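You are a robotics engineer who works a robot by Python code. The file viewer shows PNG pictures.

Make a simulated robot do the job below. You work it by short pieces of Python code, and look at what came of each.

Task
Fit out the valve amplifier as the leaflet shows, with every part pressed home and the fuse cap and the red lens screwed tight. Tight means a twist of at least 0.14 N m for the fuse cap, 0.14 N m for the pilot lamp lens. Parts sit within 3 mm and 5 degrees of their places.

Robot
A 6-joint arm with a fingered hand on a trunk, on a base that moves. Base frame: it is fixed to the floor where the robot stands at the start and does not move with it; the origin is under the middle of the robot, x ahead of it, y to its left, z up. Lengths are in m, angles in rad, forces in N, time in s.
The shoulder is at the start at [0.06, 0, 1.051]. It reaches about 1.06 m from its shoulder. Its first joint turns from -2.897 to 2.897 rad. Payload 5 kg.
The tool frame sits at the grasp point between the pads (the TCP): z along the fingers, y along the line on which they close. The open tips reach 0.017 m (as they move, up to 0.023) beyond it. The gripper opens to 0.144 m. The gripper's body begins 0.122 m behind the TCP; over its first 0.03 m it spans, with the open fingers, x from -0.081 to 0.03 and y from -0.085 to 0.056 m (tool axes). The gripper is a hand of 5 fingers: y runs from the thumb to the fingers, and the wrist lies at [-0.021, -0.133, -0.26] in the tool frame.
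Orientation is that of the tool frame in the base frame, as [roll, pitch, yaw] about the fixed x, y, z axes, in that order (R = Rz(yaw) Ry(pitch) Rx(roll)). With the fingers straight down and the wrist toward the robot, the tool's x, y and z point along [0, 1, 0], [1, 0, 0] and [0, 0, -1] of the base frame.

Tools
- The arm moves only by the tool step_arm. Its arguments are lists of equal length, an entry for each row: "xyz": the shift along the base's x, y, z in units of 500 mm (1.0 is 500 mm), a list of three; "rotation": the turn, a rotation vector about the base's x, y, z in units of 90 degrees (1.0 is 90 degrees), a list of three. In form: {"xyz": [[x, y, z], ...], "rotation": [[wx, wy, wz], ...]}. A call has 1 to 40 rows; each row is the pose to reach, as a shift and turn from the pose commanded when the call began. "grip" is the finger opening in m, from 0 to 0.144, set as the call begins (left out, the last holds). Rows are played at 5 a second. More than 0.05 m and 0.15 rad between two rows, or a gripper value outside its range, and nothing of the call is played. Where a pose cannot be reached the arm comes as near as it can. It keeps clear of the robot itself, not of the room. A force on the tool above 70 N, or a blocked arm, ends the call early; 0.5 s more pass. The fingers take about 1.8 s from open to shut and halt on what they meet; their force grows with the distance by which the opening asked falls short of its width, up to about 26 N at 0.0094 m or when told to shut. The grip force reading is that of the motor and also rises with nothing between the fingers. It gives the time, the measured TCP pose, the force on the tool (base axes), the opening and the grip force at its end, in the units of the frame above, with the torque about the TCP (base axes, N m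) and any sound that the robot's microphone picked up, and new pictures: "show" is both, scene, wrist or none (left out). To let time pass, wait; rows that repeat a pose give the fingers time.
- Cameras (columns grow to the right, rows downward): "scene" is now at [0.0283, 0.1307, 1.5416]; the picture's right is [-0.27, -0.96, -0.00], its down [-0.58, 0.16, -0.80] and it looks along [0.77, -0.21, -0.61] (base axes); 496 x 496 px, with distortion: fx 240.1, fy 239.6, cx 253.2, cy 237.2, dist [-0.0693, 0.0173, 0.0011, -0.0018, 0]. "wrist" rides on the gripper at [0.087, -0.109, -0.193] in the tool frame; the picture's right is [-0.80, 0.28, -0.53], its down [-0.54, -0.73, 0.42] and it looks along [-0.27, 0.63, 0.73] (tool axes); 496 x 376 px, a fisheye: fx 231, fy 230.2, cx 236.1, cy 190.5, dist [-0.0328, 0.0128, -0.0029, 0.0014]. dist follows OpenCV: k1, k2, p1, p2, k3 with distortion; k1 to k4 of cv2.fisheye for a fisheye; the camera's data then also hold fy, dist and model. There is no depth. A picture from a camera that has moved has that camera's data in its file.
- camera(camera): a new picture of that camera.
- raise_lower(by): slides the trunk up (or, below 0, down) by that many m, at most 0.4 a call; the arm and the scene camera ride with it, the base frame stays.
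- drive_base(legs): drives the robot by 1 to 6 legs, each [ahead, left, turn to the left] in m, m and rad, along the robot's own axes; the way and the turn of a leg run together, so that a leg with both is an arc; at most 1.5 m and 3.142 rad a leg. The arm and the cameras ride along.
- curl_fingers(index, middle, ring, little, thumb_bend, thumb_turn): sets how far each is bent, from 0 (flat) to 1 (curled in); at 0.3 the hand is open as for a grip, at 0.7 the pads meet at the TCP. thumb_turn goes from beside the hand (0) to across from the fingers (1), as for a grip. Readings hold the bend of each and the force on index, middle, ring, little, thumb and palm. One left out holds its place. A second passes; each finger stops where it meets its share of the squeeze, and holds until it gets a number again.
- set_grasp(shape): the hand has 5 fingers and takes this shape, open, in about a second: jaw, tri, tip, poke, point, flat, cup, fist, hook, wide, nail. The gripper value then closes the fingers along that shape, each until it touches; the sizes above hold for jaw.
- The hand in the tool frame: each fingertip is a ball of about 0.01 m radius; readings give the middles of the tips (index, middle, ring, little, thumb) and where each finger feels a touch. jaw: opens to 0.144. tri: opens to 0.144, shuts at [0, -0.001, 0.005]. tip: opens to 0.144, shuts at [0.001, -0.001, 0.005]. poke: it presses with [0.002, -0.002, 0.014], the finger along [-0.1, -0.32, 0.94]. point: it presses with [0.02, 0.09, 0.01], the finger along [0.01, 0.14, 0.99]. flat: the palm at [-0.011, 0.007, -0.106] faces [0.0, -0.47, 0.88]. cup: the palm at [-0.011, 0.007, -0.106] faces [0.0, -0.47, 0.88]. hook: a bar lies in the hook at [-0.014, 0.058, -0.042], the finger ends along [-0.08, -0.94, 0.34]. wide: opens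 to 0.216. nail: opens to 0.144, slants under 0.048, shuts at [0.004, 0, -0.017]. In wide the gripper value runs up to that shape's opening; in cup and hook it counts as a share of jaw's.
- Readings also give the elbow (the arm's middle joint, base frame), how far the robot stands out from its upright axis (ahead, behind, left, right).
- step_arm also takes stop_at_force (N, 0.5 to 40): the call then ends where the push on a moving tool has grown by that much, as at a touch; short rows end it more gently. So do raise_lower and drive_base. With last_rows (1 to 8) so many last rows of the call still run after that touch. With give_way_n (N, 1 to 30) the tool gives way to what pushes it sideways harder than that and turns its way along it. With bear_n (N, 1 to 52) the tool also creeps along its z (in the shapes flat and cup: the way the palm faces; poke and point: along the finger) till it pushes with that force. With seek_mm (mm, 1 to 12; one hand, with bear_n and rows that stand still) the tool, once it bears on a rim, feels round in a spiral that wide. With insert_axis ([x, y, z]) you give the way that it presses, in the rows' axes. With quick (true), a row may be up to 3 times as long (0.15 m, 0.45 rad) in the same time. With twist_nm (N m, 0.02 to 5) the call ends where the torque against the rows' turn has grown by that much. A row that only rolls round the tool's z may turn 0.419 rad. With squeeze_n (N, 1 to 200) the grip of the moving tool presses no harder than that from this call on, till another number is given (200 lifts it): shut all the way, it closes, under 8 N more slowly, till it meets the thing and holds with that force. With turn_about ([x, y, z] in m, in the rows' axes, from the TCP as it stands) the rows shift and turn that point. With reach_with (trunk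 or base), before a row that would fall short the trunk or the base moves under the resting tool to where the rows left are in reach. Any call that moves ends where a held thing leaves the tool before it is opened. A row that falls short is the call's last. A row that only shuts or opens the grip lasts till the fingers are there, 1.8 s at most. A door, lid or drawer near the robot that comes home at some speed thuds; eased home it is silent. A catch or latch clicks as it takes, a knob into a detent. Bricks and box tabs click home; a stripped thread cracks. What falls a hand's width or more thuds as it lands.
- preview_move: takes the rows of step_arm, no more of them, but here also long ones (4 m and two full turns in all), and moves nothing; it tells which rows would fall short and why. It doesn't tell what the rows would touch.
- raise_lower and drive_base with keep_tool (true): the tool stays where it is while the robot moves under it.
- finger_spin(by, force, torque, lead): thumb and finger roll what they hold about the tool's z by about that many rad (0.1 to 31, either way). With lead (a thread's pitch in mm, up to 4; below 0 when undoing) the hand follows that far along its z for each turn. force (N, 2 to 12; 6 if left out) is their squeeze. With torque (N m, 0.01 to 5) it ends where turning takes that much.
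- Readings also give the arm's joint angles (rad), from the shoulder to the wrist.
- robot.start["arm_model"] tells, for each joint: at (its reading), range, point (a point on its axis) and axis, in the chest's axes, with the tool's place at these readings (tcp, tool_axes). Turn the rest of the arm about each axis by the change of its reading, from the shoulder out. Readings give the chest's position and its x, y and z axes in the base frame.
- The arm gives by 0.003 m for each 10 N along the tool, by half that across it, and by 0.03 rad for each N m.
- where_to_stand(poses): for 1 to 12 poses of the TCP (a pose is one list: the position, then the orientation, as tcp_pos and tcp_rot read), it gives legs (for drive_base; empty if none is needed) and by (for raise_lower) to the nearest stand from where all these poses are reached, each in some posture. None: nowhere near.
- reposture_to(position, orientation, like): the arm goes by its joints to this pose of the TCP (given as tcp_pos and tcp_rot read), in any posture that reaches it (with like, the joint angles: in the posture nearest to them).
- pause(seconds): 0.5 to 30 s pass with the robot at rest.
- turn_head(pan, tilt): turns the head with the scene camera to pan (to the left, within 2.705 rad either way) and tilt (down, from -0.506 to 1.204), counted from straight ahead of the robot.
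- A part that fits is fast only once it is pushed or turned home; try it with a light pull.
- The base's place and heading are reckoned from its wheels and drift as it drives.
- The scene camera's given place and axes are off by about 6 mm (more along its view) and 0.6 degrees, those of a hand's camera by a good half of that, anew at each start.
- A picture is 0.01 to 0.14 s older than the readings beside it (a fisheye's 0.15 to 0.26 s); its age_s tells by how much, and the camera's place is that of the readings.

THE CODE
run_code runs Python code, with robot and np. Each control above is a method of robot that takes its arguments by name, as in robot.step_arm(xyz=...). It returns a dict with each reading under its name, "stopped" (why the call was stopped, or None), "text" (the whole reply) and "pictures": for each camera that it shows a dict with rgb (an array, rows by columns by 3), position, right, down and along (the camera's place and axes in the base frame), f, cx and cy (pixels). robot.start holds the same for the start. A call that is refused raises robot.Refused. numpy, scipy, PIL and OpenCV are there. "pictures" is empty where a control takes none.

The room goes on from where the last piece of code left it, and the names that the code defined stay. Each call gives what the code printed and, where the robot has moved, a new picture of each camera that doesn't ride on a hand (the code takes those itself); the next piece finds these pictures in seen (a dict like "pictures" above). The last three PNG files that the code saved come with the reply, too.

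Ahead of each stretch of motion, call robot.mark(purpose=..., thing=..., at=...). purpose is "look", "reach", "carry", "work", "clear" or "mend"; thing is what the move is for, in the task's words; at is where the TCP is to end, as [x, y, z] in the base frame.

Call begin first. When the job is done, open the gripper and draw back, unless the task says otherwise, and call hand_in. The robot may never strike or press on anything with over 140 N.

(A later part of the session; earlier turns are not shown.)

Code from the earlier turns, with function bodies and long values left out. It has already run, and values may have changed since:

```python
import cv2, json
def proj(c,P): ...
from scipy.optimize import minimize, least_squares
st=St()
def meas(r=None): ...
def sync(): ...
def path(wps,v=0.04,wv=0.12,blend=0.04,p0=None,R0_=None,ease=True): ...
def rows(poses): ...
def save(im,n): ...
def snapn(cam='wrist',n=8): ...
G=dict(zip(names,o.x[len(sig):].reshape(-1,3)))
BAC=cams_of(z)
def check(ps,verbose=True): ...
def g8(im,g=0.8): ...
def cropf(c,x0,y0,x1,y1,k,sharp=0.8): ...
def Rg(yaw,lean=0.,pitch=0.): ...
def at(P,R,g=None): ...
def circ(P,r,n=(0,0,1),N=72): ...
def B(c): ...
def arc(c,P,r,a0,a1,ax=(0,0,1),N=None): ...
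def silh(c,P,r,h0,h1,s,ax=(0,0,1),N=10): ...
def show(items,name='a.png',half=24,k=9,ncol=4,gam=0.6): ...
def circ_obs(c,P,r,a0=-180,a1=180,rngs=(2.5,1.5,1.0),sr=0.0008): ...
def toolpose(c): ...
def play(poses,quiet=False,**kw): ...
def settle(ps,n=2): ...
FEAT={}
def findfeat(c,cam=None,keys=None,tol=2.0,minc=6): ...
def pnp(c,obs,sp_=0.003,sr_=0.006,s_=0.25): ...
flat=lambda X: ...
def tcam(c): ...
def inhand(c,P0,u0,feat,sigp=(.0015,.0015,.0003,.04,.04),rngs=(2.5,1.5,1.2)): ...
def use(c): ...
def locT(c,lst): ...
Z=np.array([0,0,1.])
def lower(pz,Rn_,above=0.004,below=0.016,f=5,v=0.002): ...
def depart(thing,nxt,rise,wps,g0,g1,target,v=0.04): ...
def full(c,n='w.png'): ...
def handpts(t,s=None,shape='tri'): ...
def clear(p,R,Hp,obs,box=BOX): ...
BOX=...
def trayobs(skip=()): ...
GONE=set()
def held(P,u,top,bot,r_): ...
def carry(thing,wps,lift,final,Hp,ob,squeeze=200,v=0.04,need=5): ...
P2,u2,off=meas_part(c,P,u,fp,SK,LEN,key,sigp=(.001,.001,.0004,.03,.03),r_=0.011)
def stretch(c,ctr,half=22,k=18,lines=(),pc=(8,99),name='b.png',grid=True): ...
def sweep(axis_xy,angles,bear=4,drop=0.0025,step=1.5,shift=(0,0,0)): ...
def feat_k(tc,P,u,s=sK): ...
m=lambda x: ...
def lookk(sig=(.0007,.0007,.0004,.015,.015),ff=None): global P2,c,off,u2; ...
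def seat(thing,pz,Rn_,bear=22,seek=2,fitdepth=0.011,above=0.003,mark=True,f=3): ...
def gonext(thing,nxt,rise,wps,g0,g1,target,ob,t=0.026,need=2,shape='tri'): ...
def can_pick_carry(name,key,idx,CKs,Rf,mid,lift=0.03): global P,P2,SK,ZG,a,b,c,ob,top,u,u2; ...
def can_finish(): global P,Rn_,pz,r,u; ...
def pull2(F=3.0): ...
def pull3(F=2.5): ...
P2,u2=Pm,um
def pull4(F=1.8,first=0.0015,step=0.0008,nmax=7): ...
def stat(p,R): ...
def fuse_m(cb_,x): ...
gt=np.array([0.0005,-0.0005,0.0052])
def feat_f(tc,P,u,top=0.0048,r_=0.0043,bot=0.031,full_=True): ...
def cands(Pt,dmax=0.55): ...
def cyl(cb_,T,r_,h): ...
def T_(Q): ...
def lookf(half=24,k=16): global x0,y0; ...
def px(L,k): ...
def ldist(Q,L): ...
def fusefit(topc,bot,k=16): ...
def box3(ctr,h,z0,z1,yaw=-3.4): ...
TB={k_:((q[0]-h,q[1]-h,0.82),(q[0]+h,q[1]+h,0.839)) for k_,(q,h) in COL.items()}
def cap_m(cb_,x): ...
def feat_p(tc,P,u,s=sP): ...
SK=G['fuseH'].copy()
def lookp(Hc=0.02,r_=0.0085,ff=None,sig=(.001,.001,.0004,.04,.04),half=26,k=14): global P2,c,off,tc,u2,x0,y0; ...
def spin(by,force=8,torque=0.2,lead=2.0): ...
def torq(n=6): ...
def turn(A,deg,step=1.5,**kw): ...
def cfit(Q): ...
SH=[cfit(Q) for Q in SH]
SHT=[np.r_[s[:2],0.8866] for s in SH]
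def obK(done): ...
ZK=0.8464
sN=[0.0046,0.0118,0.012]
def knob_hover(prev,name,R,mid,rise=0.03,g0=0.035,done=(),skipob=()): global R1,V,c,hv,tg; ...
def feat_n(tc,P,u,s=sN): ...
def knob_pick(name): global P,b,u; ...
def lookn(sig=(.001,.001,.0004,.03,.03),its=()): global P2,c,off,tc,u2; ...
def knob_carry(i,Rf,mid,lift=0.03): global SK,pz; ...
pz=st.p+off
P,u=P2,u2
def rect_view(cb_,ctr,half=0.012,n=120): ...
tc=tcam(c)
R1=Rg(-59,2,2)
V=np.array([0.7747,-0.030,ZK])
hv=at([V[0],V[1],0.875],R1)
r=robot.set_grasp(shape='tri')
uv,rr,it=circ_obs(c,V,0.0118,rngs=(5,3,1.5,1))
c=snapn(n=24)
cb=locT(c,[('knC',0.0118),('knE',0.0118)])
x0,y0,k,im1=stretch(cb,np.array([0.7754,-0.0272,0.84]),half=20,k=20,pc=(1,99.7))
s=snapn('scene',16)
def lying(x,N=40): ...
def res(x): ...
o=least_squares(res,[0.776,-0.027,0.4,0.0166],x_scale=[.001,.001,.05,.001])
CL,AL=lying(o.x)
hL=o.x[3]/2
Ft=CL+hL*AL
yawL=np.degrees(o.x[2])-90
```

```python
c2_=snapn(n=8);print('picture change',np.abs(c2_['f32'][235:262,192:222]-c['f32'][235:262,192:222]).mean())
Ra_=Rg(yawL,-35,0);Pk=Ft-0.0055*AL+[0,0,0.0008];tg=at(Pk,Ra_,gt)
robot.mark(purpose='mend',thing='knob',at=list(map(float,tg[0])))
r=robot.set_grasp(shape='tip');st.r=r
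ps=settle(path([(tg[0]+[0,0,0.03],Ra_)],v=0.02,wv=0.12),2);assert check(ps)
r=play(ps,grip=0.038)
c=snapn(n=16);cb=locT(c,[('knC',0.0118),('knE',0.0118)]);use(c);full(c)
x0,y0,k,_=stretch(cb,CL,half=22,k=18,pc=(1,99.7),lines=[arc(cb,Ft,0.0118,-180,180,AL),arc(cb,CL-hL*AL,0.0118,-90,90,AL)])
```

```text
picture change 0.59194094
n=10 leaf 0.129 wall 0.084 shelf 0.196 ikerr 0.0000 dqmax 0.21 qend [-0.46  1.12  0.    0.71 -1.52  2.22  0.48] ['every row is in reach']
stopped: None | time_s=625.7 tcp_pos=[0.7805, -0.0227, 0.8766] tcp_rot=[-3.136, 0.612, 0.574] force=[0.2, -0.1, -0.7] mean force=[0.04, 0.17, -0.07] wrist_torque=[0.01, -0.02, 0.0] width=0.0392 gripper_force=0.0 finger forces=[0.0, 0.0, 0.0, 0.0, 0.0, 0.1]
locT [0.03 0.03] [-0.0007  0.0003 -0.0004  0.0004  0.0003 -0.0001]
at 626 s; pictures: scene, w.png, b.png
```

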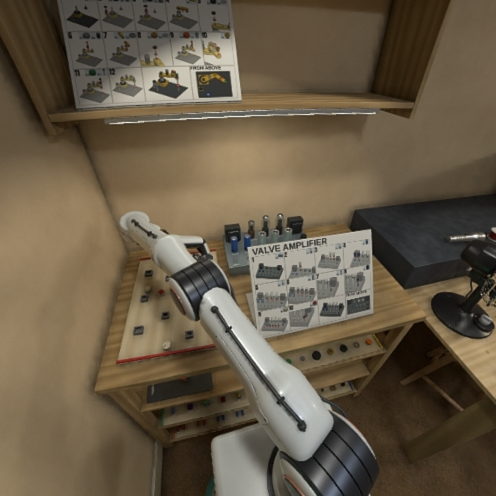

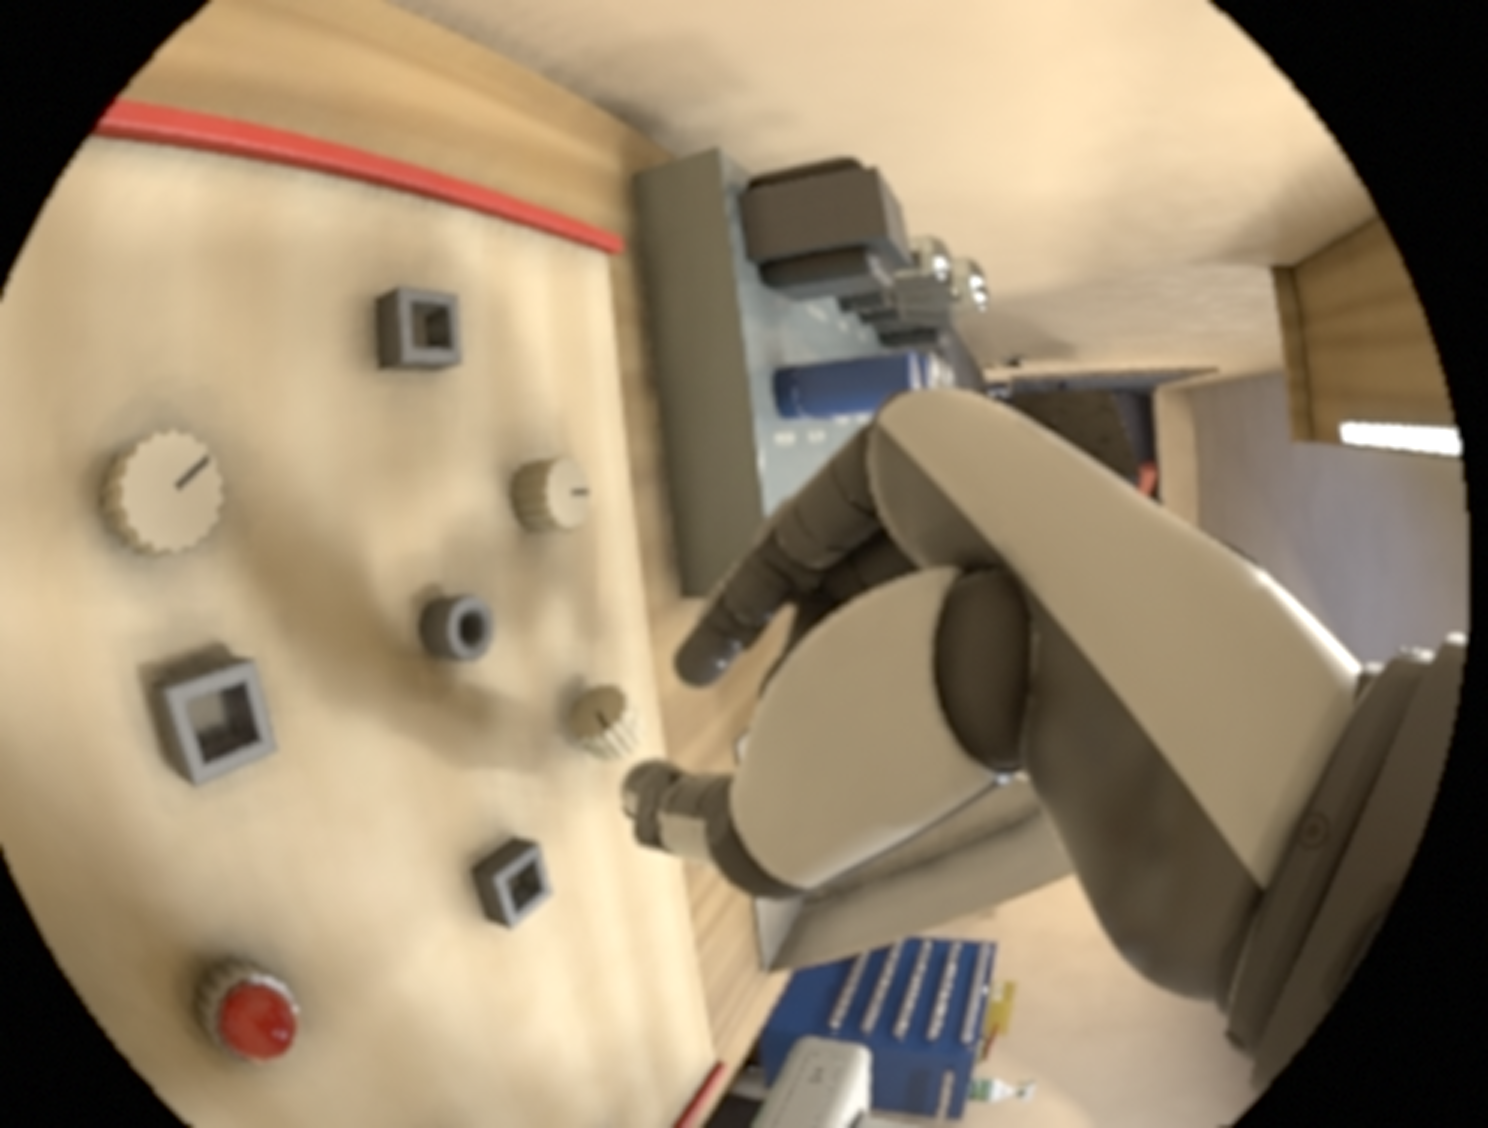

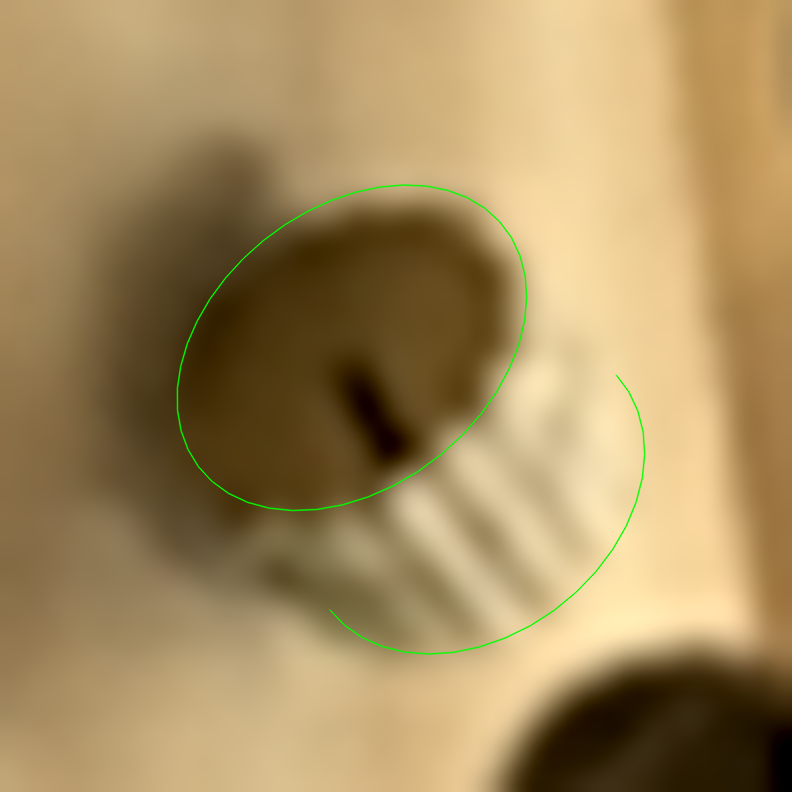

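```python
Pk=Pk+[-0.0003,0.0006,0];tg=at(Pk,Ra_,gt)
r=play(settle(path([tg],v=0.012),2),stop_at_force=3)
r=play([(st.p,st.R)]*2,grip=0.0,squeeze_n=6);print(r['fingertips'][0],r['fingertips'][4])
b=snapn(n=10);locT(b,[('knC',0.0118),('knE',0.0118)]);use(b);tb=tcam(b)
ul=st.R.T@AL;Pl=st.R.T@(Ft-0.0046*AL-st.p)
Pl2,ul2,e,it=inhand(b,Pl,ul,lambda tc,P,u:[arc(tc,P+0.0046*u,0.0116,-180,180,u)],sigp=(.001,.002,.001,.05,.05));print(Pl,Pl2,ul,ul2)
show([it],half=26,k=12,gam=0.9)
assert min(np.array(r['finger forces'])[[0,4]])>2
```

```text
stopped: None | time_s=627.8 tcp_pos=[0.7808, -0.0213, 0.8491] tcp_rot=[3.141, 0.616, 0.578] force=[0.8, 0.2, -0.1] mean force=[0.16, -0.54, 0.11] wrist_torque=[-0.02, 0.0, 0.02] width=0.0394 gripper_force=0.0 finger forces=[0.1, 0.0, 0.0, 0.0, 0.1, 0.0]
stopped: None | time_s=629.7 tcp_pos=[0.7807, -0.0211, 0.849] tcp_rot=[-3.14, 0.616, 0.579] force=[-1.1, -0.1, -1.2] mean force=[-0.02, 0.13, 0.15] wrist_torque=[0.02, 0.0, 0.04] width=0.0224 gripper_force=5.6 finger forces=[5.2, 0.0, 0.1, 0.0, 5.7, 0.1]
    touch : [[0.0018, 0.0123, 0.0058], None, None, None, [0.0015, -0.0125, 0.0051]]
[0.0016, 0.0208, 0.0056] [-0.0003, -0.0203, 0.004]
locT [0.02 0.02] [-0.0005  0.0004 -0.0004  0.0004  0.0002 -0.0001]
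[0.0024 0.0006 0.0061] [ 0.003  -0.0005  0.0067] [ 0.8157  0.0032 -0.5784] [ 0.7899  0.0188 -0.613 ]
at 630 s; pictures: scene, a.png
```

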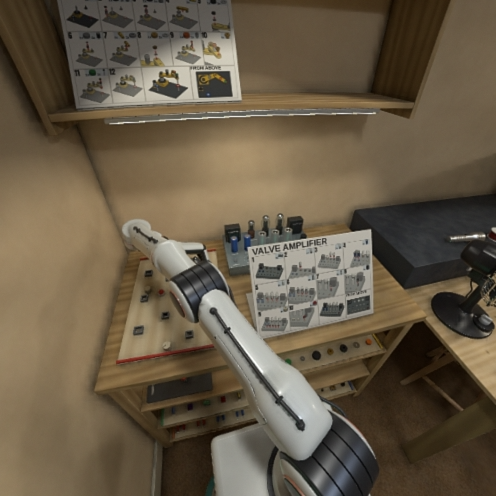

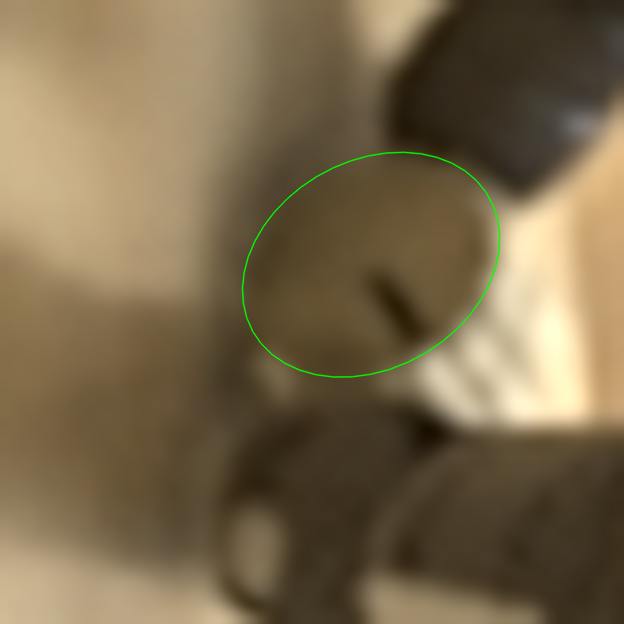

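```python
Pl,ul=(Pl+Pl2)/2,(ul+ul2)/2;ul/=np.linalg.norm(ul)
Rb_=Rg(-45,35,0);print('up',Rb_@ul);uw=Rb_@ul;tilt=np.arccos(uw[2])
spot=np.array([0.775,-0.025]);zP=0.830+0.0118*np.sin(tilt)+0.0124*np.cos(tilt);pe=np.r_[spot,zP]-Rb_@Pl
Hh=handpts(0.021,0.021,'tip');print(pe,((Hh[:,:3]@Rb_.T)[:,2]-Hh[:,3]).min()+pe[2]-0.004,clear(pe,Rb_,handpts(0.03,0.032,'tip'),trayobs(),TB))
ps=path([(st.p+[0,0,0.016],Rg(yawL,-28,0)),(pe+[0,0,0.014],Rg(-47,27,0)),(pe+[0,0,0.003],Rb_)],v=0.015,wv=0.11,blend=0.006);assert check(ps+[(pe-[0,0,0.005],Rb_)])
r=play(ps,quiet=True)
flat=np.r_[-uw[:2]/np.linalg.norm(uw[:2])*0.003,-0.0045]
r=play([(pe,Rb_)]+[(pe+flat*k_/3,Rb_) for k_ in(1,2,3)],stop_at_force=5)
c=snapn(n=8);use(c);tc=tcam(c)
show([(tc,Pl,[arc(tc,Pl+0.0046*ul,0.0116,-180,180,ul),(arc(tc,Pl+0.0046*(st.R.T@Z),0.0116,-180,180,st.R.T@Z),(255,0,0))])],half=26,k=12,gam=0.9)
```

```text
up [0.2312 0.2157 0.9487]
[ 0.7708 -0.0291  0.8492] 0.8314316383560069 (np.float64(0.021675590613953667), 'sB')
n=15 leaf 0.052 wall 0.086 shelf 0.202 ikerr 0.0808 dqmax 0.41 qend [-0.27  0.36  0.    2.2  -2.32  0.44  3.  ] ['would fall short: row 14, 15 (row 14: joint 6 at its end (1 is at the shoulder); short by 0.004 m and 0.052 rad; another posture of the arm reaches the last pose; with reach_with the robot looks for a place from which the rows are in reach)']
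Traceback (most recent call last):
  File "code194", line 5, in <module>
    ps=path([(st.p+[0,0,0.016],Rg(yawL,-28,0)),(pe+[0,0,0.014],Rg(-47,27,0)),(pe+[0,0,0.003],Rb_)],v=0.015,wv=0.11,blend=0.006);assert check(ps+[(pe-[0,0,0.005],Rb_)])
                                                                                                                                       ~~~~~^^^^^^^^^^^^^^^^^^^^^^^^^^^
AssertionError
at 630 s; pictures: scene
```

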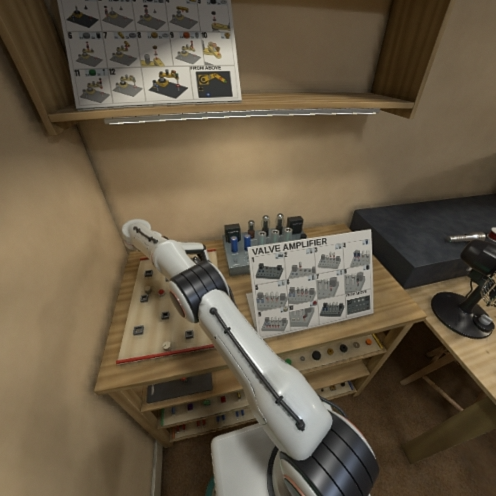

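```python
Rb_=Rg(-66,33,0);uw=Rb_@ul;tilt=np.arccos(uw[2]);print('up',uw)
zP=0.830+0.0118*np.sin(tilt)+0.0124*np.cos(tilt);pe=np.r_[spot,zP]-Rb_@Pl
print(pe,((Hh[:,:3]@Rb_.T)[:,2]-Hh[:,3]).min()+pe[2]-0.004,clear(pe,Rb_,handpts(0.03,0.032,'tip'),trayobs(),TB))
ps=path([(st.p+[0,0,0.016],Rg(yawL,-28,0)),(pe+[0,0,0.014],Rg(-65,25,0)),(pe+[0,0,0.003],Rb_)],v=0.015,wv=0.11,blend=0.006);assert check(ps+[(pe-[0,0,0.005],Rb_)])
r=play(ps,quiet=True)
flat=np.r_[-uw[:2]/np.linalg.norm(uw[:2])*0.003,-0.0045]
r=play([(pe,Rb_)]+[(pe+flat*k_/3,Rb_) for k_ in(1,2,3)],stop_at_force=5)
c=snapn(n=8);use(c);tc=tcam(c)
show([(tc,Pl,[arc(tc,Pl+0.0046*ul,0.0116,-180,180,ul),(arc(tc,Pl+0.0046*(st.R.T@Z),0.0116,-180,180,st.R.T@Z),(255,0,0))])],half=26,k=12,gam=0.9)
```

```text
up [0.3232 0.1319 0.9371]
[ 0.7697 -0.0273  0.8497] 0.8318007840284799 (np.float64(0.013166381813365786), 'sB')
n=14 leaf 0.096 wall 0.086 shelf 0.203 ikerr 0.0000 dqmax 0.26 qend [-0.44  0.43  0.    2.07 -1.67  0.77  2.84] ['every row is in reach']
stopped: None | time_s=633.7 tcp_pos=[0.7681, -0.0285, 0.8467] tcp_rot=[-3.14, -0.583, 0.413] force=[-0.6, -0.3, 2.6] wrist_torque=[0.06, 0.0, -0.01] width=0.0229 gripper_force=5.2 finger forces=[5.6, 0.1, 0.0, 0.0, 5.9, 0.1]
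    touch : [[0.0018, 0.0118, 0.0062], None, None, None, [0.0011, -0.0134, 0.0068]]
at 634 s; pictures: scene, a.png
```

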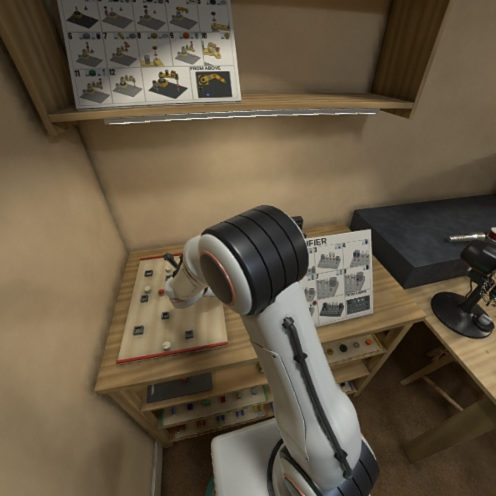

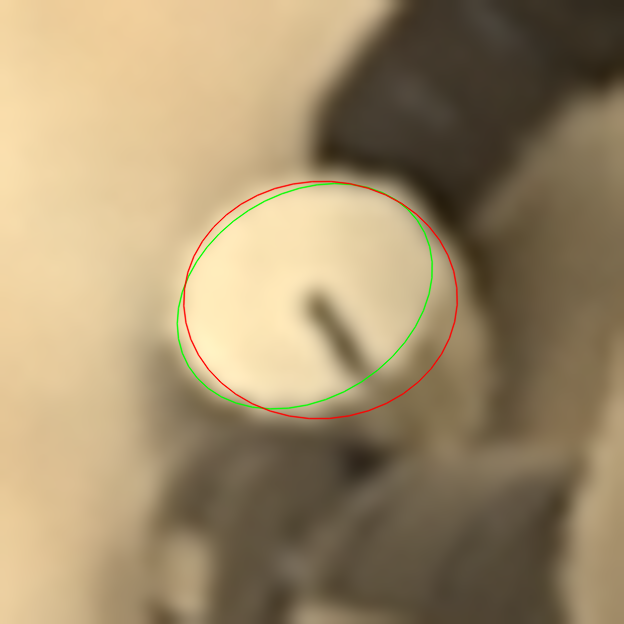

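```python
r=play([(st.p,st.R)]*4,grip=0.042)
c=snapn(n=8);use(c);V=np.r_[spot,ZK];uv,rr,it=circ_obs(c,V,0.0118,rngs=(5,3,1.5,1));print(it[1],rr);show([it],half=28,k=11,gam=0.9)
```

```text
stopped: None | time_s=635.8 tcp_pos=[0.7683, -0.0286, 0.8466] tcp_rot=[-3.138, -0.583, 0.411] force=[0.3, 0.0, 2.8] mean force=[-0.12, -0.49, 2.41] wrist_torque=[0.07, 0.01, 0.0] width=0.0404 gripper_force=0.1 finger forces=[0.6, 0.0, 0.0, 0.1, 2.4, 0.1]
    touch : [[-0.0079, 0.0326, 0.0158], None, None, None, [-0.0066, -0.0341, 0.0156]]
[ 0.7739 -0.028   0.8464] 0.012013902155880229
at 636 s; pictures: scene, a.png
```

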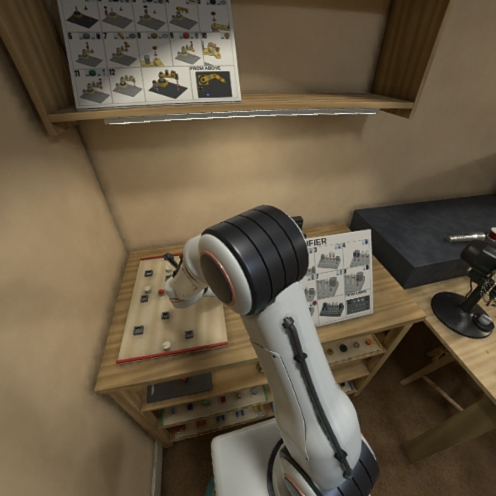

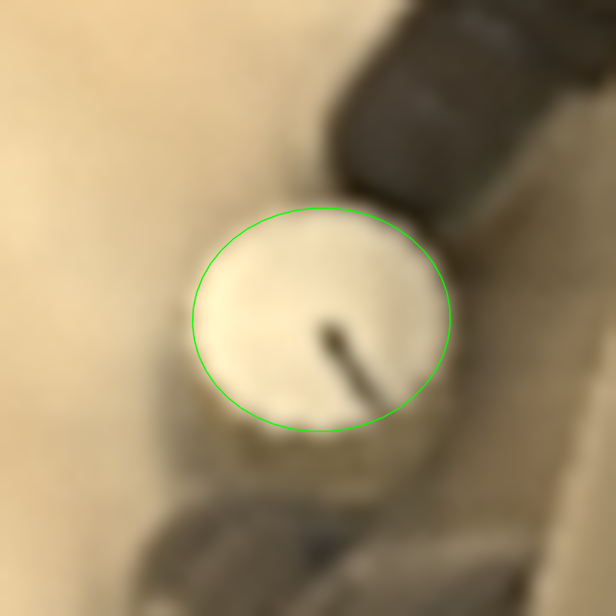

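```python
V=it[1].copy();G['knB']=V.copy();R1=Rg(-59,2,2);hv=at([V[0],V[1],0.888],R1)
robot.mark(purpose='mend',thing='knob',at=list(map(float,at([V[0],V[1],ZK-sN[0]],R1)[0])))
r=play(path([(st.p+[0,0,0.028],st.R),hv],v=0.02,wv=0.12,blend=0.006),quiet=True)
print(clear(st.p,st.R,handpts(0.082,0.083),{**obK([]),**trayobs()},{**BOX,**TB,'amp':((0.78,-0.51,0.82),(1.0,-0.12,0.875))}))
r=robot.set_grasp(shape='tri');st.r=r
r=play(settle(path([at([V[0],V[1],0.872],R1)],v=0.005),2),grip=0.034);print(r['fingertips'])
c=snapn(n=10);use(c);uv,rr,it=circ_obs(c,V,0.0118,a0=-300,a1=40,rngs=(4,2,1));print(it[1],V,rr);V[:2]=it[1][:2];show([it],half=28,k=11,gam=0.9)
```

```text
(np.float64(0.011222746073272801), 'amp')
stopped: None | time_s=642.5 tcp_pos=[0.7724, -0.0279, 0.876] tcp_rot=[3.107, -0.033, 0.547] force=[-0.1, -0.2, 0.7] mean force=[0.06, -0.02, -0.11] wrist_torque=[0.03, 0.0, -0.02] width=0.035 gripper_force=0.1 finger forces=[0.1, 0.0, 0.0, 0.0, 0.0, 0.0]
[[0.0118, 0.0265, 0.0063], [-0.0134, 0.0268, 0.005], [-0.0353, -0.0094, -0.0782], [-0.0521, -0.0119, -0.0891], [0.0004, -0.0273, 0.004]]
[ 0.7733 -0.0277  0.8464] [ 0.7739 -0.028   0.8464] 0.011918342114717064
at 642 s; pictures: scene, a.png
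```

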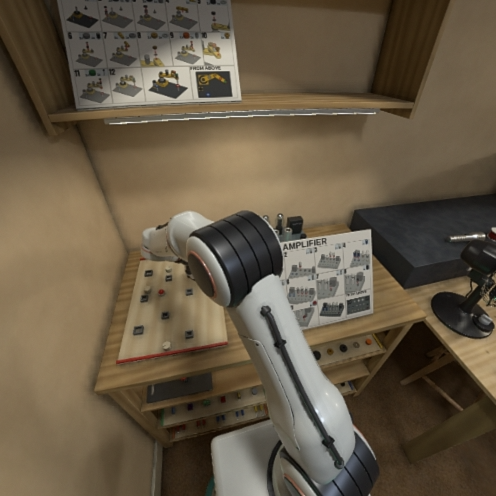

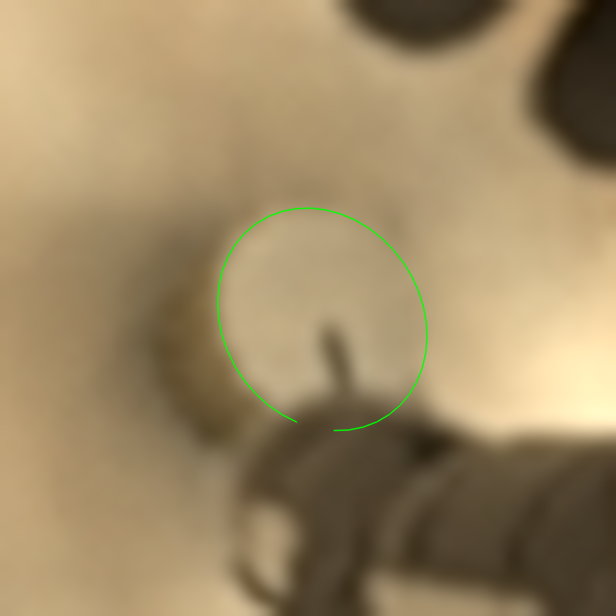

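```python
g3=np.array([0.0,0.0,0.0052])
def knob_pick(name):
    global b,P,u
    tg=at([V[0],V[1],ZK-sN[0]+0.0003],R1,g3);robot.mark(purpose='reach',thing='knob',at=list(map(float,tg[0])))
    r=play(settle(path([(tg[0]+[0,0,0.018],R1),tg],v=0.015,blend=0.006),1),quiet=True);print(r['tcp_pos'],tg[0],r['force'],r['finger forces'])
    r=play([(st.p,st.R)]*2,grip=0.0,squeeze_n=4);print(r['fingertips'])
    b=snapn(n=10);pg,Rg_=toolpose(b);P0=Rg_.T@(np.array([V[0],V[1],ZK-sN[0]])-pg);u0=Rg_.T@Z
    P,u,e,it=inhand(b,P0,u0,lambda tc,P,u:[arc(tc,P+sN[0]*u,sN[1],-270,20,u)],sigp=(.0012,.0015,.0002,.003,.003));print('P0',P0,'P',P,u)
    assert min(np.array(r['finger forces'])[[0,1,4]])>0.3 and abs(P[0])<0.004
    use(b);GONE.add(name) if isinstance(GONE,set) else GONE.append(name);return it
def feat_n(tc,P,u,s=sN): return [arc(tc,P+s[0]*u,s[1],-265,25,u),arc(tc,P-s[2]*u,s[1],-70,5,u)]
HM=np.array([(628,720),(632,650),(680,570),(740,490),(880,400),(960,390),(1370,660),(1470,640),(1250,1128),(1200,1000),(1130,970),(1030,780),(790,890),(640,830),(620,790)],np.float32)
def locH(c,knobs=()):
    cb=B(c);keys=[]
    for k in FEAT:
        if not k.startswith('d'): continue
        uv=proj(cb,G[k])[0]
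        if cv2.pointPolygonTest(HM,(float(uv[0]*3+1),float(uv[1]*3+1)),True)>-6: continue
        d=cb['position']-G[k];hid=False
        for i in knobs:
            for z_ in(0.004,0.01,0.019):
                if np.linalg.norm((G[k]+d*z_/d[2])[:2]-SH[i][:2])<0.014: hid=True
        if not hid: keys.append(k)
    f=findfeat(c,keys=keys,tol=2.5);cb,e,d=pnp(c,f,0.001,0.002);f=findfeat(c,cb,keys=keys,tol=1.0);cb,e,d=pnp(c,f,0.001,0.002)
    print('locH',len(f),'res',np.median(e).round(2),e.max().round(2),d);BAC[id(c)]=cb;c['feat']=f;return cb
KN=[]
def lookn(sig=(.001,.001,.0004,.03,.03),its=()):
    global c,tc,P2,u2,off
    c=snapn(n=12);locH(c,KN);use(c);tc=tcam(c)
    P2,u2,e,it=inhand(c,P,u,feat_n,sigp=sig,rngs=(2,1.5,1));print(P2,u2,e)
    off=SK-(st.p+st.R@(P2-sN[2]*u2));print('off',(off*1e3).round(1),st.R@u2,st.p,meas()[0])
    show(list(its)+[(tc,P+[0,0,0.01],it[2]+[T_(circ(SK,0.003))]+[T_(G[k]) for k in c['feat']]),(tc,P+[0,0,0.01],[])],half=26,k=10,ncol=3,gam=0.9)
def knob_carry(i,Rf,mid,lift=0.03):
    global SK,pz
    SK=SHT[i].copy();pz=SK-Rf@(P-sN[2]*u)
    o=obK(list(range(i)));o.pop(f's{i}');o.update(trayobs())
    Hp=np.r_[handpts(0.0165,0.022),held(P,u,0.012,0.003,0.012)]
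    return carry('knob',mid+[(pz+[-0.008,0.008,0.03],Rf),(pz+[0,0,0.015],Rf),(pz+[0,0,0.003],Rf)],lift,pz-[0,0,0.011],Hp,o,squeeze=200)
it=knob_pick('knB')
r=knob_carry(0,Rg(-58,2,2),[(np.array((0.79,-0.10,0.925)),R1)],lift=0.04)
lookn(its=[it])
```

```text
[0.7731, -0.0275, 0.8468] [ 0.7731 -0.0276  0.8473] [-1.3, -0.3, 0.4] [0.0, 0.0, 0.0, 0.1, 0.5, 0.0]
stopped: None | time_s=645.0 tcp_pos=[0.773, -0.0274, 0.847] tcp_rot=[3.109, -0.033, 0.545] force=[-0.5, -0.3, 1.4] mean force=[-0.07, 0.26, 1.1] wrist_torque=[0.04, 0.01, 0.01] width=0.0152 gripper_force=3.7 finger forces=[2.1, 1.8, 0.0, 0.1, 4.6, 0.0]
    touch : [[0.0067, 0.0092, 0.0061], [-0.0071, 0.0099, 0.0058], None, None, [0.0014, -0.016, 0.0083]]
[[0.0112, 0.0159, 0.0058], [-0.0133, 0.0176, 0.0062], [-0.0349, -0.0103, -0.083], [-0.051, -0.0108, -0.092], [0.0008, -0.0222, 0.005]]
P0 [-0.0003  0.0001  0.0056] P [-0.     -0.0002  0.0055] [ 0.0339  0.0325 -0.9989]
clearance (np.float64(5.6), 'c2', 10)
n=13 leaf 0.055 wall 0.166 shelf 0.163 ikerr 0.0000 dqmax 0.07 qend [-0.11  0.5   0.    1.63 -1.1   0.99  1.38] ['every row is in reach']
stopped: None | time_s=647.8 tcp_pos=[0.825, -0.213, 0.9069] tcp_rot=[3.104, -0.042, 0.547] force=[-0.6, -0.2, -1.2] mean force=[0.19, -0.13, -0.13] wrist_torque=[-0.01, -0.01, 0.01] width=0.0128 gripper_force=25.6 finger forces=[13.4, 14.1, 0.0, 0.0, 24.2, 0.1]
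    touch : [[0.0085, 0.0101, 0.0063], [-0.0081, 0.0095, 0.0049], None, None, [0.0004, -0.012, 0.0045]]
[[0.013, 0.015, 0.0062], [-0.0124, 0.0167, 0.005], [-0.0361, -0.0069, -0.0917], [-0.0531, -0.0087, -0.0996], [0.0004, -0.0206, 0.0041]]
locH 4 res 0.26 0.38 [-0.001   0.0004 -0.0002  0.0004  0.0009 -0.0008]
[ 0.0002 -0.0001  0.0054] [ 0.0298  0.0325 -0.999 ] [0.0002 0.0002 0.0004 0.0164 0.0118]
off [ 1.   1.  -2.9] [-0.0123 -0.0013  0.9999] [ 0.8237 -0.2117  0.9069] [ 0.825  -0.213   0.9069]
at 648 s; pictures: scene, a.png
```

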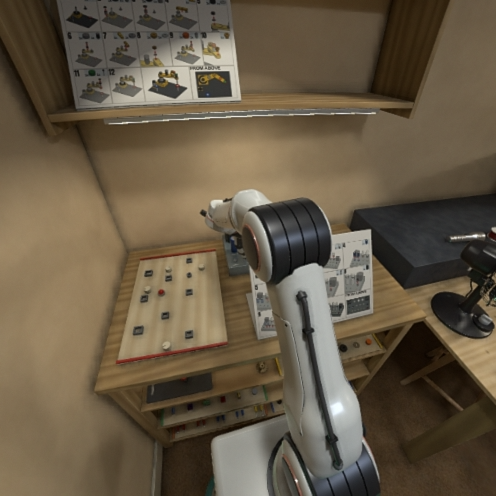

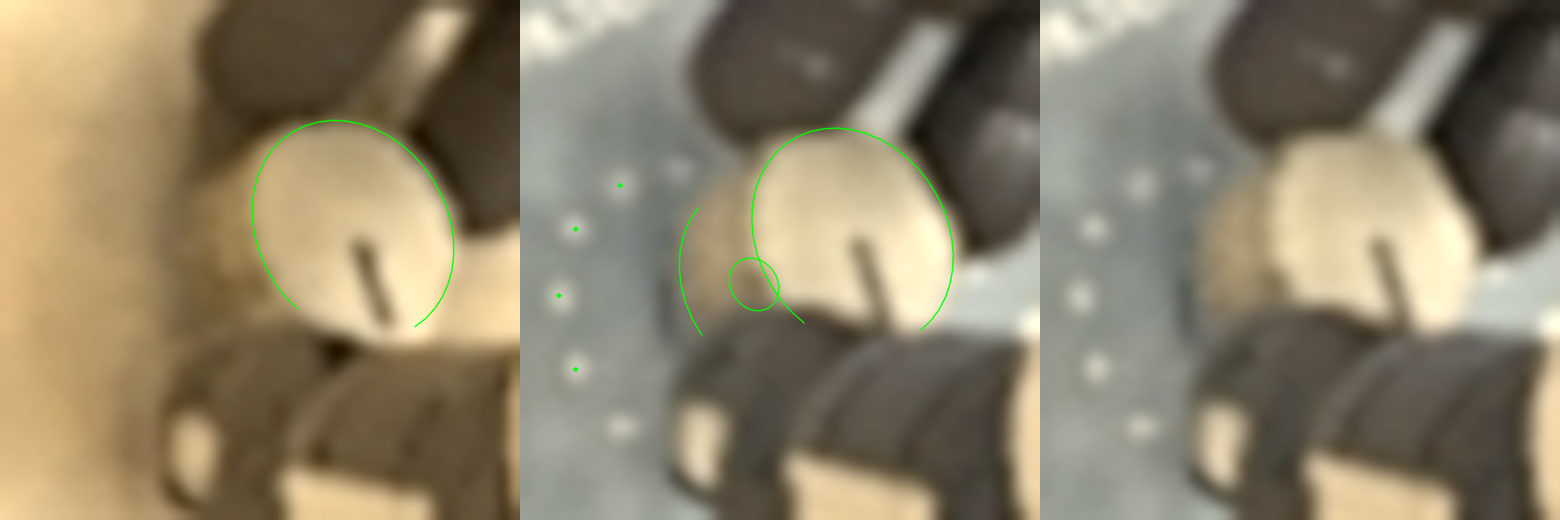

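```python
P,u=P2,u2
robot.mark(purpose='work',thing='knob',at=list(map(float,st.p+off-[0,0,0.011])))
r=play([(st.p+off+[0,0,0.0012],st.R)]*3,quiet=True);lookn(sig=(.0005,.0005,.0003,.01,.01))
```

```text
locH 4 res 0.28 0.53 [-0.0002 -0.0002  0.0001 -0.0003  0.0001 -0.0004]
[ 0.0002 -0.0001  0.0053] [ 0.0307  0.0322 -0.999 ] [0.0001 0.0002 0.0003 0.0086 0.0078]
off [-0.7  0.4 -0.9] [-0.0099  0.0017  0.9999] [ 0.8255 -0.2111  0.9048] [ 0.8254 -0.2106  0.9044]
at 649 s; pictures: scene, a.png
```

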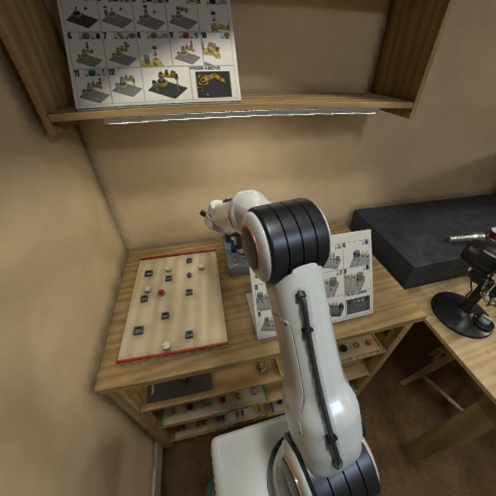

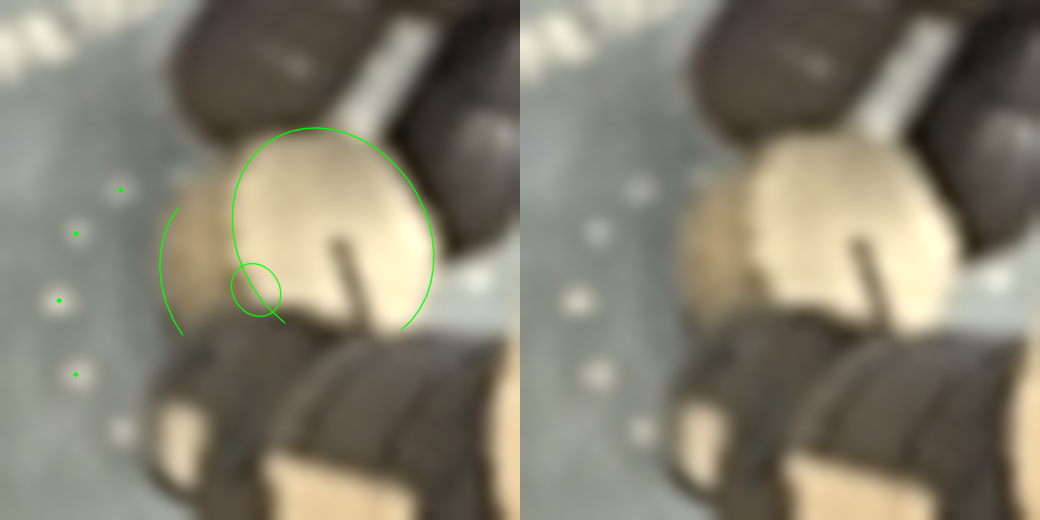

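```python
P,u=P2,u2;pz=st.p+off*[0.7,0.7,1];Rn_=st.R.copy()
r=lower(pz,Rn_,above=0.0005,below=0.018,f=6,v=0.0013);lookn(sig=(.0005,.0005,.0004,.015,.015))
```

```text
stopped: stopped in row 7: the force on the tool changed by as much as was asked; the commanded pose now lies on the row's line, as far along as the tool got | time_s=650.8 tcp_pos=[0.8263, -0.2107, 0.9034] tcp_rot=[3.103, -0.039, 0.553] force=[-0.2, 0.3, 1.5] wrist_torque=[0.05, 0.03, -0.03] width=0.013 gripper_force=26.5 finger forces=[15.5, 13.6, 0.0, 0.0, 25.3, 0.1]
    touch : [[0.0082, 0.0101, 0.0059], [-0.0067, 0.01, 0.0054], None, None, [0.0007, -0.0118, 0.0032]]
depth mm 0.5 side [1.3 0.1]
locH 3 res 0.15 0.22 [-0.0007 -0.0001  0.0001 -0.0001  0.0006 -0.0003]
[0.0002 0.0002 0.0051] [ 0.0328  0.0325 -0.9989] [0.0002 0.0002 0.0003 0.0115 0.0096]
off [-0.7 -0.3  0.4] [-0.0074  0.0019  1.    ] [ 0.8253 -0.2102  0.9033] [ 0.8263 -0.2107  0.9034]
at 651 s; pictures: scene, a.png
```

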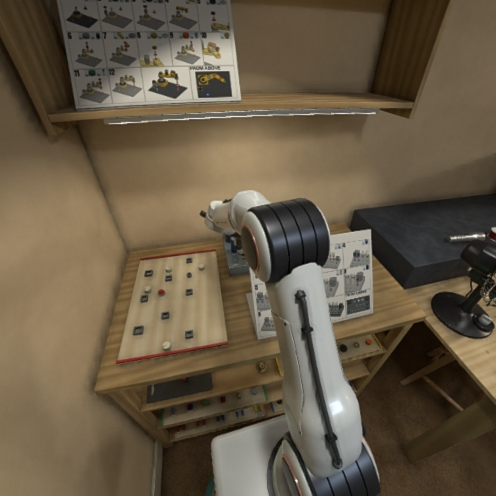

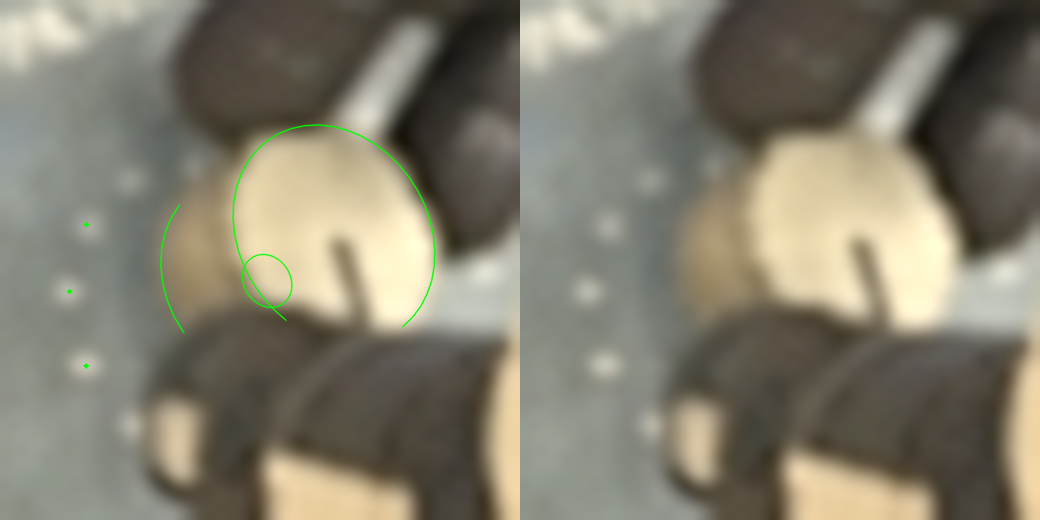

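```python
def feel(d0,bear=2.5,R_=0.0016,pitch=0.0007,ds=0.0006,chunk=5,drop=0.0016,verbose=True):
    """slide by d0, then spiral under a light push; ends when the tool sinks"""
    d0=np.array(d0[:2],float);n=max(1,int(np.ceil(np.linalg.norm(d0)/ds)));pts=[d0*i/n for i in range(1,n+1)];th=2.0
    while pitch*th/(2*np.pi)<R_:
        r_=pitch*th/(2*np.pi);pts.append(d0+r_*np.array([np.cos(th),np.sin(th)]));th+=min(ds/r_,1.2)
    z0=meas()[0][2];cur=np.zeros(2)
    for i in range(0,len(pts),chunk):
        ch=pts[i:i+chunk];r=play([(st.p+np.r_[q-cur,0],st.R) for q in ch],quiet=True,bear_n=bear,insert_axis=[0,0,-1]);cur=ch[-1]
        d=z0-meas()[0][2]
        if verbose: print(' at',(cur*1e3).round(1),'sank',round(d*1e3,1),r['tcp_pos'],r['force'],r['stopped'],r.get('heard'))
        if d>drop or r['stopped']: return True
    return False
P,u=P2,u2;sync();ok=feel(off,R_=0.0012);print(ok);lookn(sig=(.0005,.0005,.0004,.015,.015))
```

```text
at [-0.9 -0.8] sank 0.0 [0.8258, -0.2112, 0.9034] [0.6, 1.9, 2.8] None None
 at [-1.5  0.3] sank 1.2 [0.8261, -0.2113, 0.9022] [3.0, -0.8, 2.9] None None
 at [-1.3 -1.4] sank 1.1 [0.8257, -0.2118, 0.9023] [2.7, 2.4, 2.2] None None
False
locH 3 res 0.29 0.32 [-0.0011  0.     -0.0002  0.0001  0.001  -0.0007]
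[0.0005 0.0002 0.005 ] [ 0.0276  0.037  -0.9989] [0.0002 0.0002 0.0003 0.0118 0.0105]
off [0.1 0.5 1.2] [-0.0104 -0.005   0.9999] [ 0.8242 -0.2112  0.9023] [ 0.8257 -0.2118  0.9023]
at 654 s; pictures: scene, a.png
```

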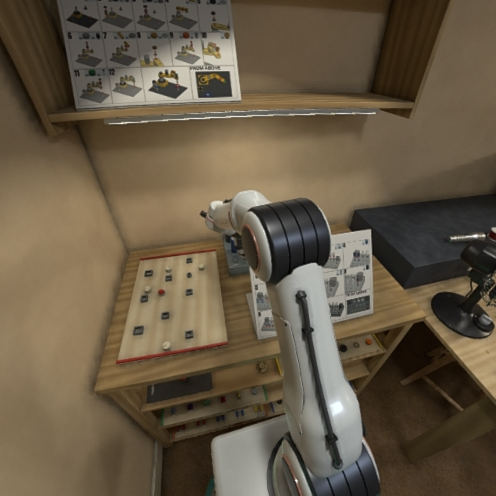

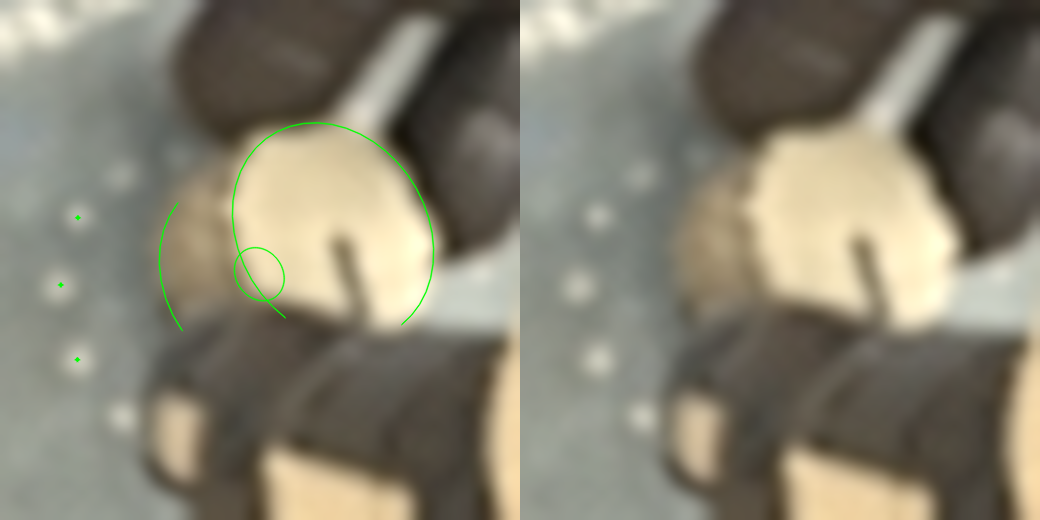

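```python
P,u=P2,u2;sync();p_=st.p+[0.0008,0.0007,0]
r=play([(p_-[0,0,0.002*k],st.R) for k in range(0,16)],stop_at_force=22);print(r['fingertips']);lookn(sig=(.0007,.0007,.001,.03,.03))
```

```text
stopped: stopped in row 10: the force on the tool changed by as much as was asked; the commanded pose now lies on the row's line, as far along as the tool got | time_s=656.7 tcp_pos=[0.8268, -0.2115, 0.9014] tcp_rot=[3.103, -0.043, 0.553] force=[0.4, 1.4, 4.6] wrist_torque=[0.03, -0.01, 0.02] width=0.014 gripper_force=25.9 finger forces=[15.8, 14.9, 0.0, 0.1, 26.0, 0.1]
    touch : [[0.0078, 0.0092, 0.0051], [-0.0085, 0.0092, 0.0049], None, None, [-0.0002, -0.0114, 0.0043]]
[[0.0133, 0.0142, 0.0062], [-0.0114, 0.0155, 0.0053], [-0.0359, -0.0058, -0.093], [-0.0531, -0.0087, -0.0996], [0.0004, -0.0199, 0.0041]]
locH 3 res 0.12 0.24 [-0.0008 -0.0001  0.0001 -0.0001  0.0007 -0.0004]
[0.0002 0.0003 0.0044] [ 0.04    0.0569 -0.9976] [0.0003 0.0004 0.0006 0.0155 0.0126]
off [-0.8  0.4  1.2] [ 0.0084 -0.0163  0.9998] [ 0.8256 -0.2111  0.9018] [ 0.8268 -0.2115  0.9014]
at 657 s; pictures: scene, a.png
```

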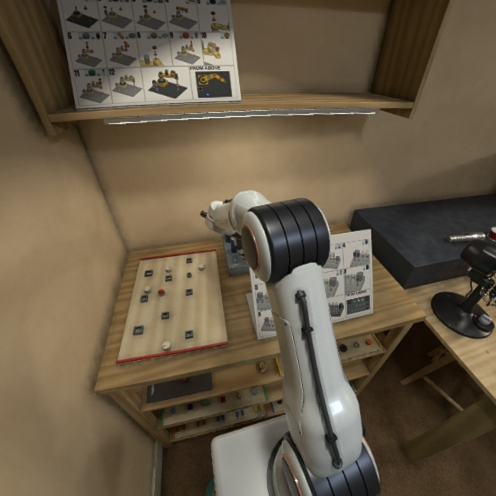

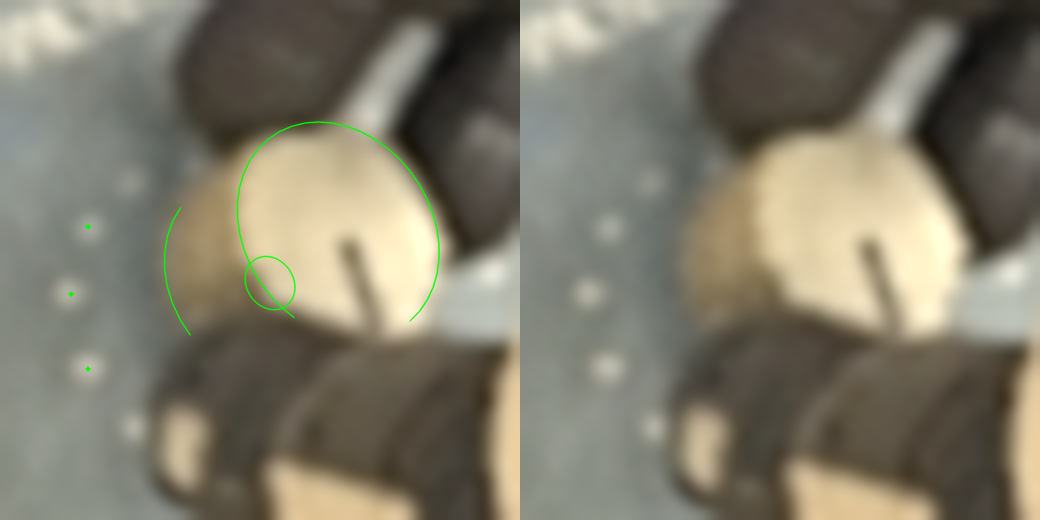

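```python
import inspect
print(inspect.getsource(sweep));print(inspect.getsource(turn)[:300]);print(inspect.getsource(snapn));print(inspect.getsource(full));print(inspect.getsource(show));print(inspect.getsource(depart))
c=snapn(n=16)
full(c)
```

```text
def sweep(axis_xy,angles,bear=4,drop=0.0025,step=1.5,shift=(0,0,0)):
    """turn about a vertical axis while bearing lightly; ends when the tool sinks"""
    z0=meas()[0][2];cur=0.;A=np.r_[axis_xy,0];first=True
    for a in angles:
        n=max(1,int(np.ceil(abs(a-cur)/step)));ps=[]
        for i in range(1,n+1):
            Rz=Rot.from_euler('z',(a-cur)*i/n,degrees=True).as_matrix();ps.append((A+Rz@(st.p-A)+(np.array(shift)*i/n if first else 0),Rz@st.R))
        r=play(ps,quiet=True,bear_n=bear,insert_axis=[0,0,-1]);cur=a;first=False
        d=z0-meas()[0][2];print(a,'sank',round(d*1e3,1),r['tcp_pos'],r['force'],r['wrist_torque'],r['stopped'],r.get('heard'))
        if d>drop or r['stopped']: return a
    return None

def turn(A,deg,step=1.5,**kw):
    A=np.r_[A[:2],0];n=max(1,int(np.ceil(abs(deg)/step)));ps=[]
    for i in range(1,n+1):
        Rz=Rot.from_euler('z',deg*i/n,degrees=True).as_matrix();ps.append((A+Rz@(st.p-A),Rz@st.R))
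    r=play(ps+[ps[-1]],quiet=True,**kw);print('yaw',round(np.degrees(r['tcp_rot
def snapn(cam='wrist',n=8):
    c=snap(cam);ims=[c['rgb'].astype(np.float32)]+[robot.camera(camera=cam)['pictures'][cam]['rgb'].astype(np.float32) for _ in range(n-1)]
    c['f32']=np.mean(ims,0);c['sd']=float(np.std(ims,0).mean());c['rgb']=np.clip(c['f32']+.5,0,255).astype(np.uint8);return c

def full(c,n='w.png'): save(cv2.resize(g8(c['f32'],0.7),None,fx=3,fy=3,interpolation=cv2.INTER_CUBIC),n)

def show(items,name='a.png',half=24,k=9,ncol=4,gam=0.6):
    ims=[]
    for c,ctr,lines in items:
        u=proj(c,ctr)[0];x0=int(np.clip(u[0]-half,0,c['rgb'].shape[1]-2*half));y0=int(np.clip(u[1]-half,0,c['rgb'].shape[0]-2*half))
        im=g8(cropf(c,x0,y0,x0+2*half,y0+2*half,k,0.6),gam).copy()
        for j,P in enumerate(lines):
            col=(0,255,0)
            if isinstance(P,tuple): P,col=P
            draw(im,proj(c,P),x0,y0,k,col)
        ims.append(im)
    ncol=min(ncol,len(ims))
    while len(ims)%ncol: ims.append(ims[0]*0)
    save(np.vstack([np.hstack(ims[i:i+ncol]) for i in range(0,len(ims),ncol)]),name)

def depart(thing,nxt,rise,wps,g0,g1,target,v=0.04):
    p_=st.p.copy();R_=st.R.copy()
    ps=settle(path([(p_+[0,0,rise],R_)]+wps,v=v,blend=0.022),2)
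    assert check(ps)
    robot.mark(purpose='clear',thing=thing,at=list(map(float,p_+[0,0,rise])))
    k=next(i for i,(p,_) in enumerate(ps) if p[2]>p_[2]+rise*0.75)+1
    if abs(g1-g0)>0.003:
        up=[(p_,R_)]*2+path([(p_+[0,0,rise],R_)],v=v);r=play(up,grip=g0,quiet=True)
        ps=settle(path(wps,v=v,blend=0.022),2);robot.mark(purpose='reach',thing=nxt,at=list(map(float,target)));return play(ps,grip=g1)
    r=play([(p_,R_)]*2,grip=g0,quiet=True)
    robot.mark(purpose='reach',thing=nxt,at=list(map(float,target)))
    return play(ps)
at 657 s; pictures: w.png
```

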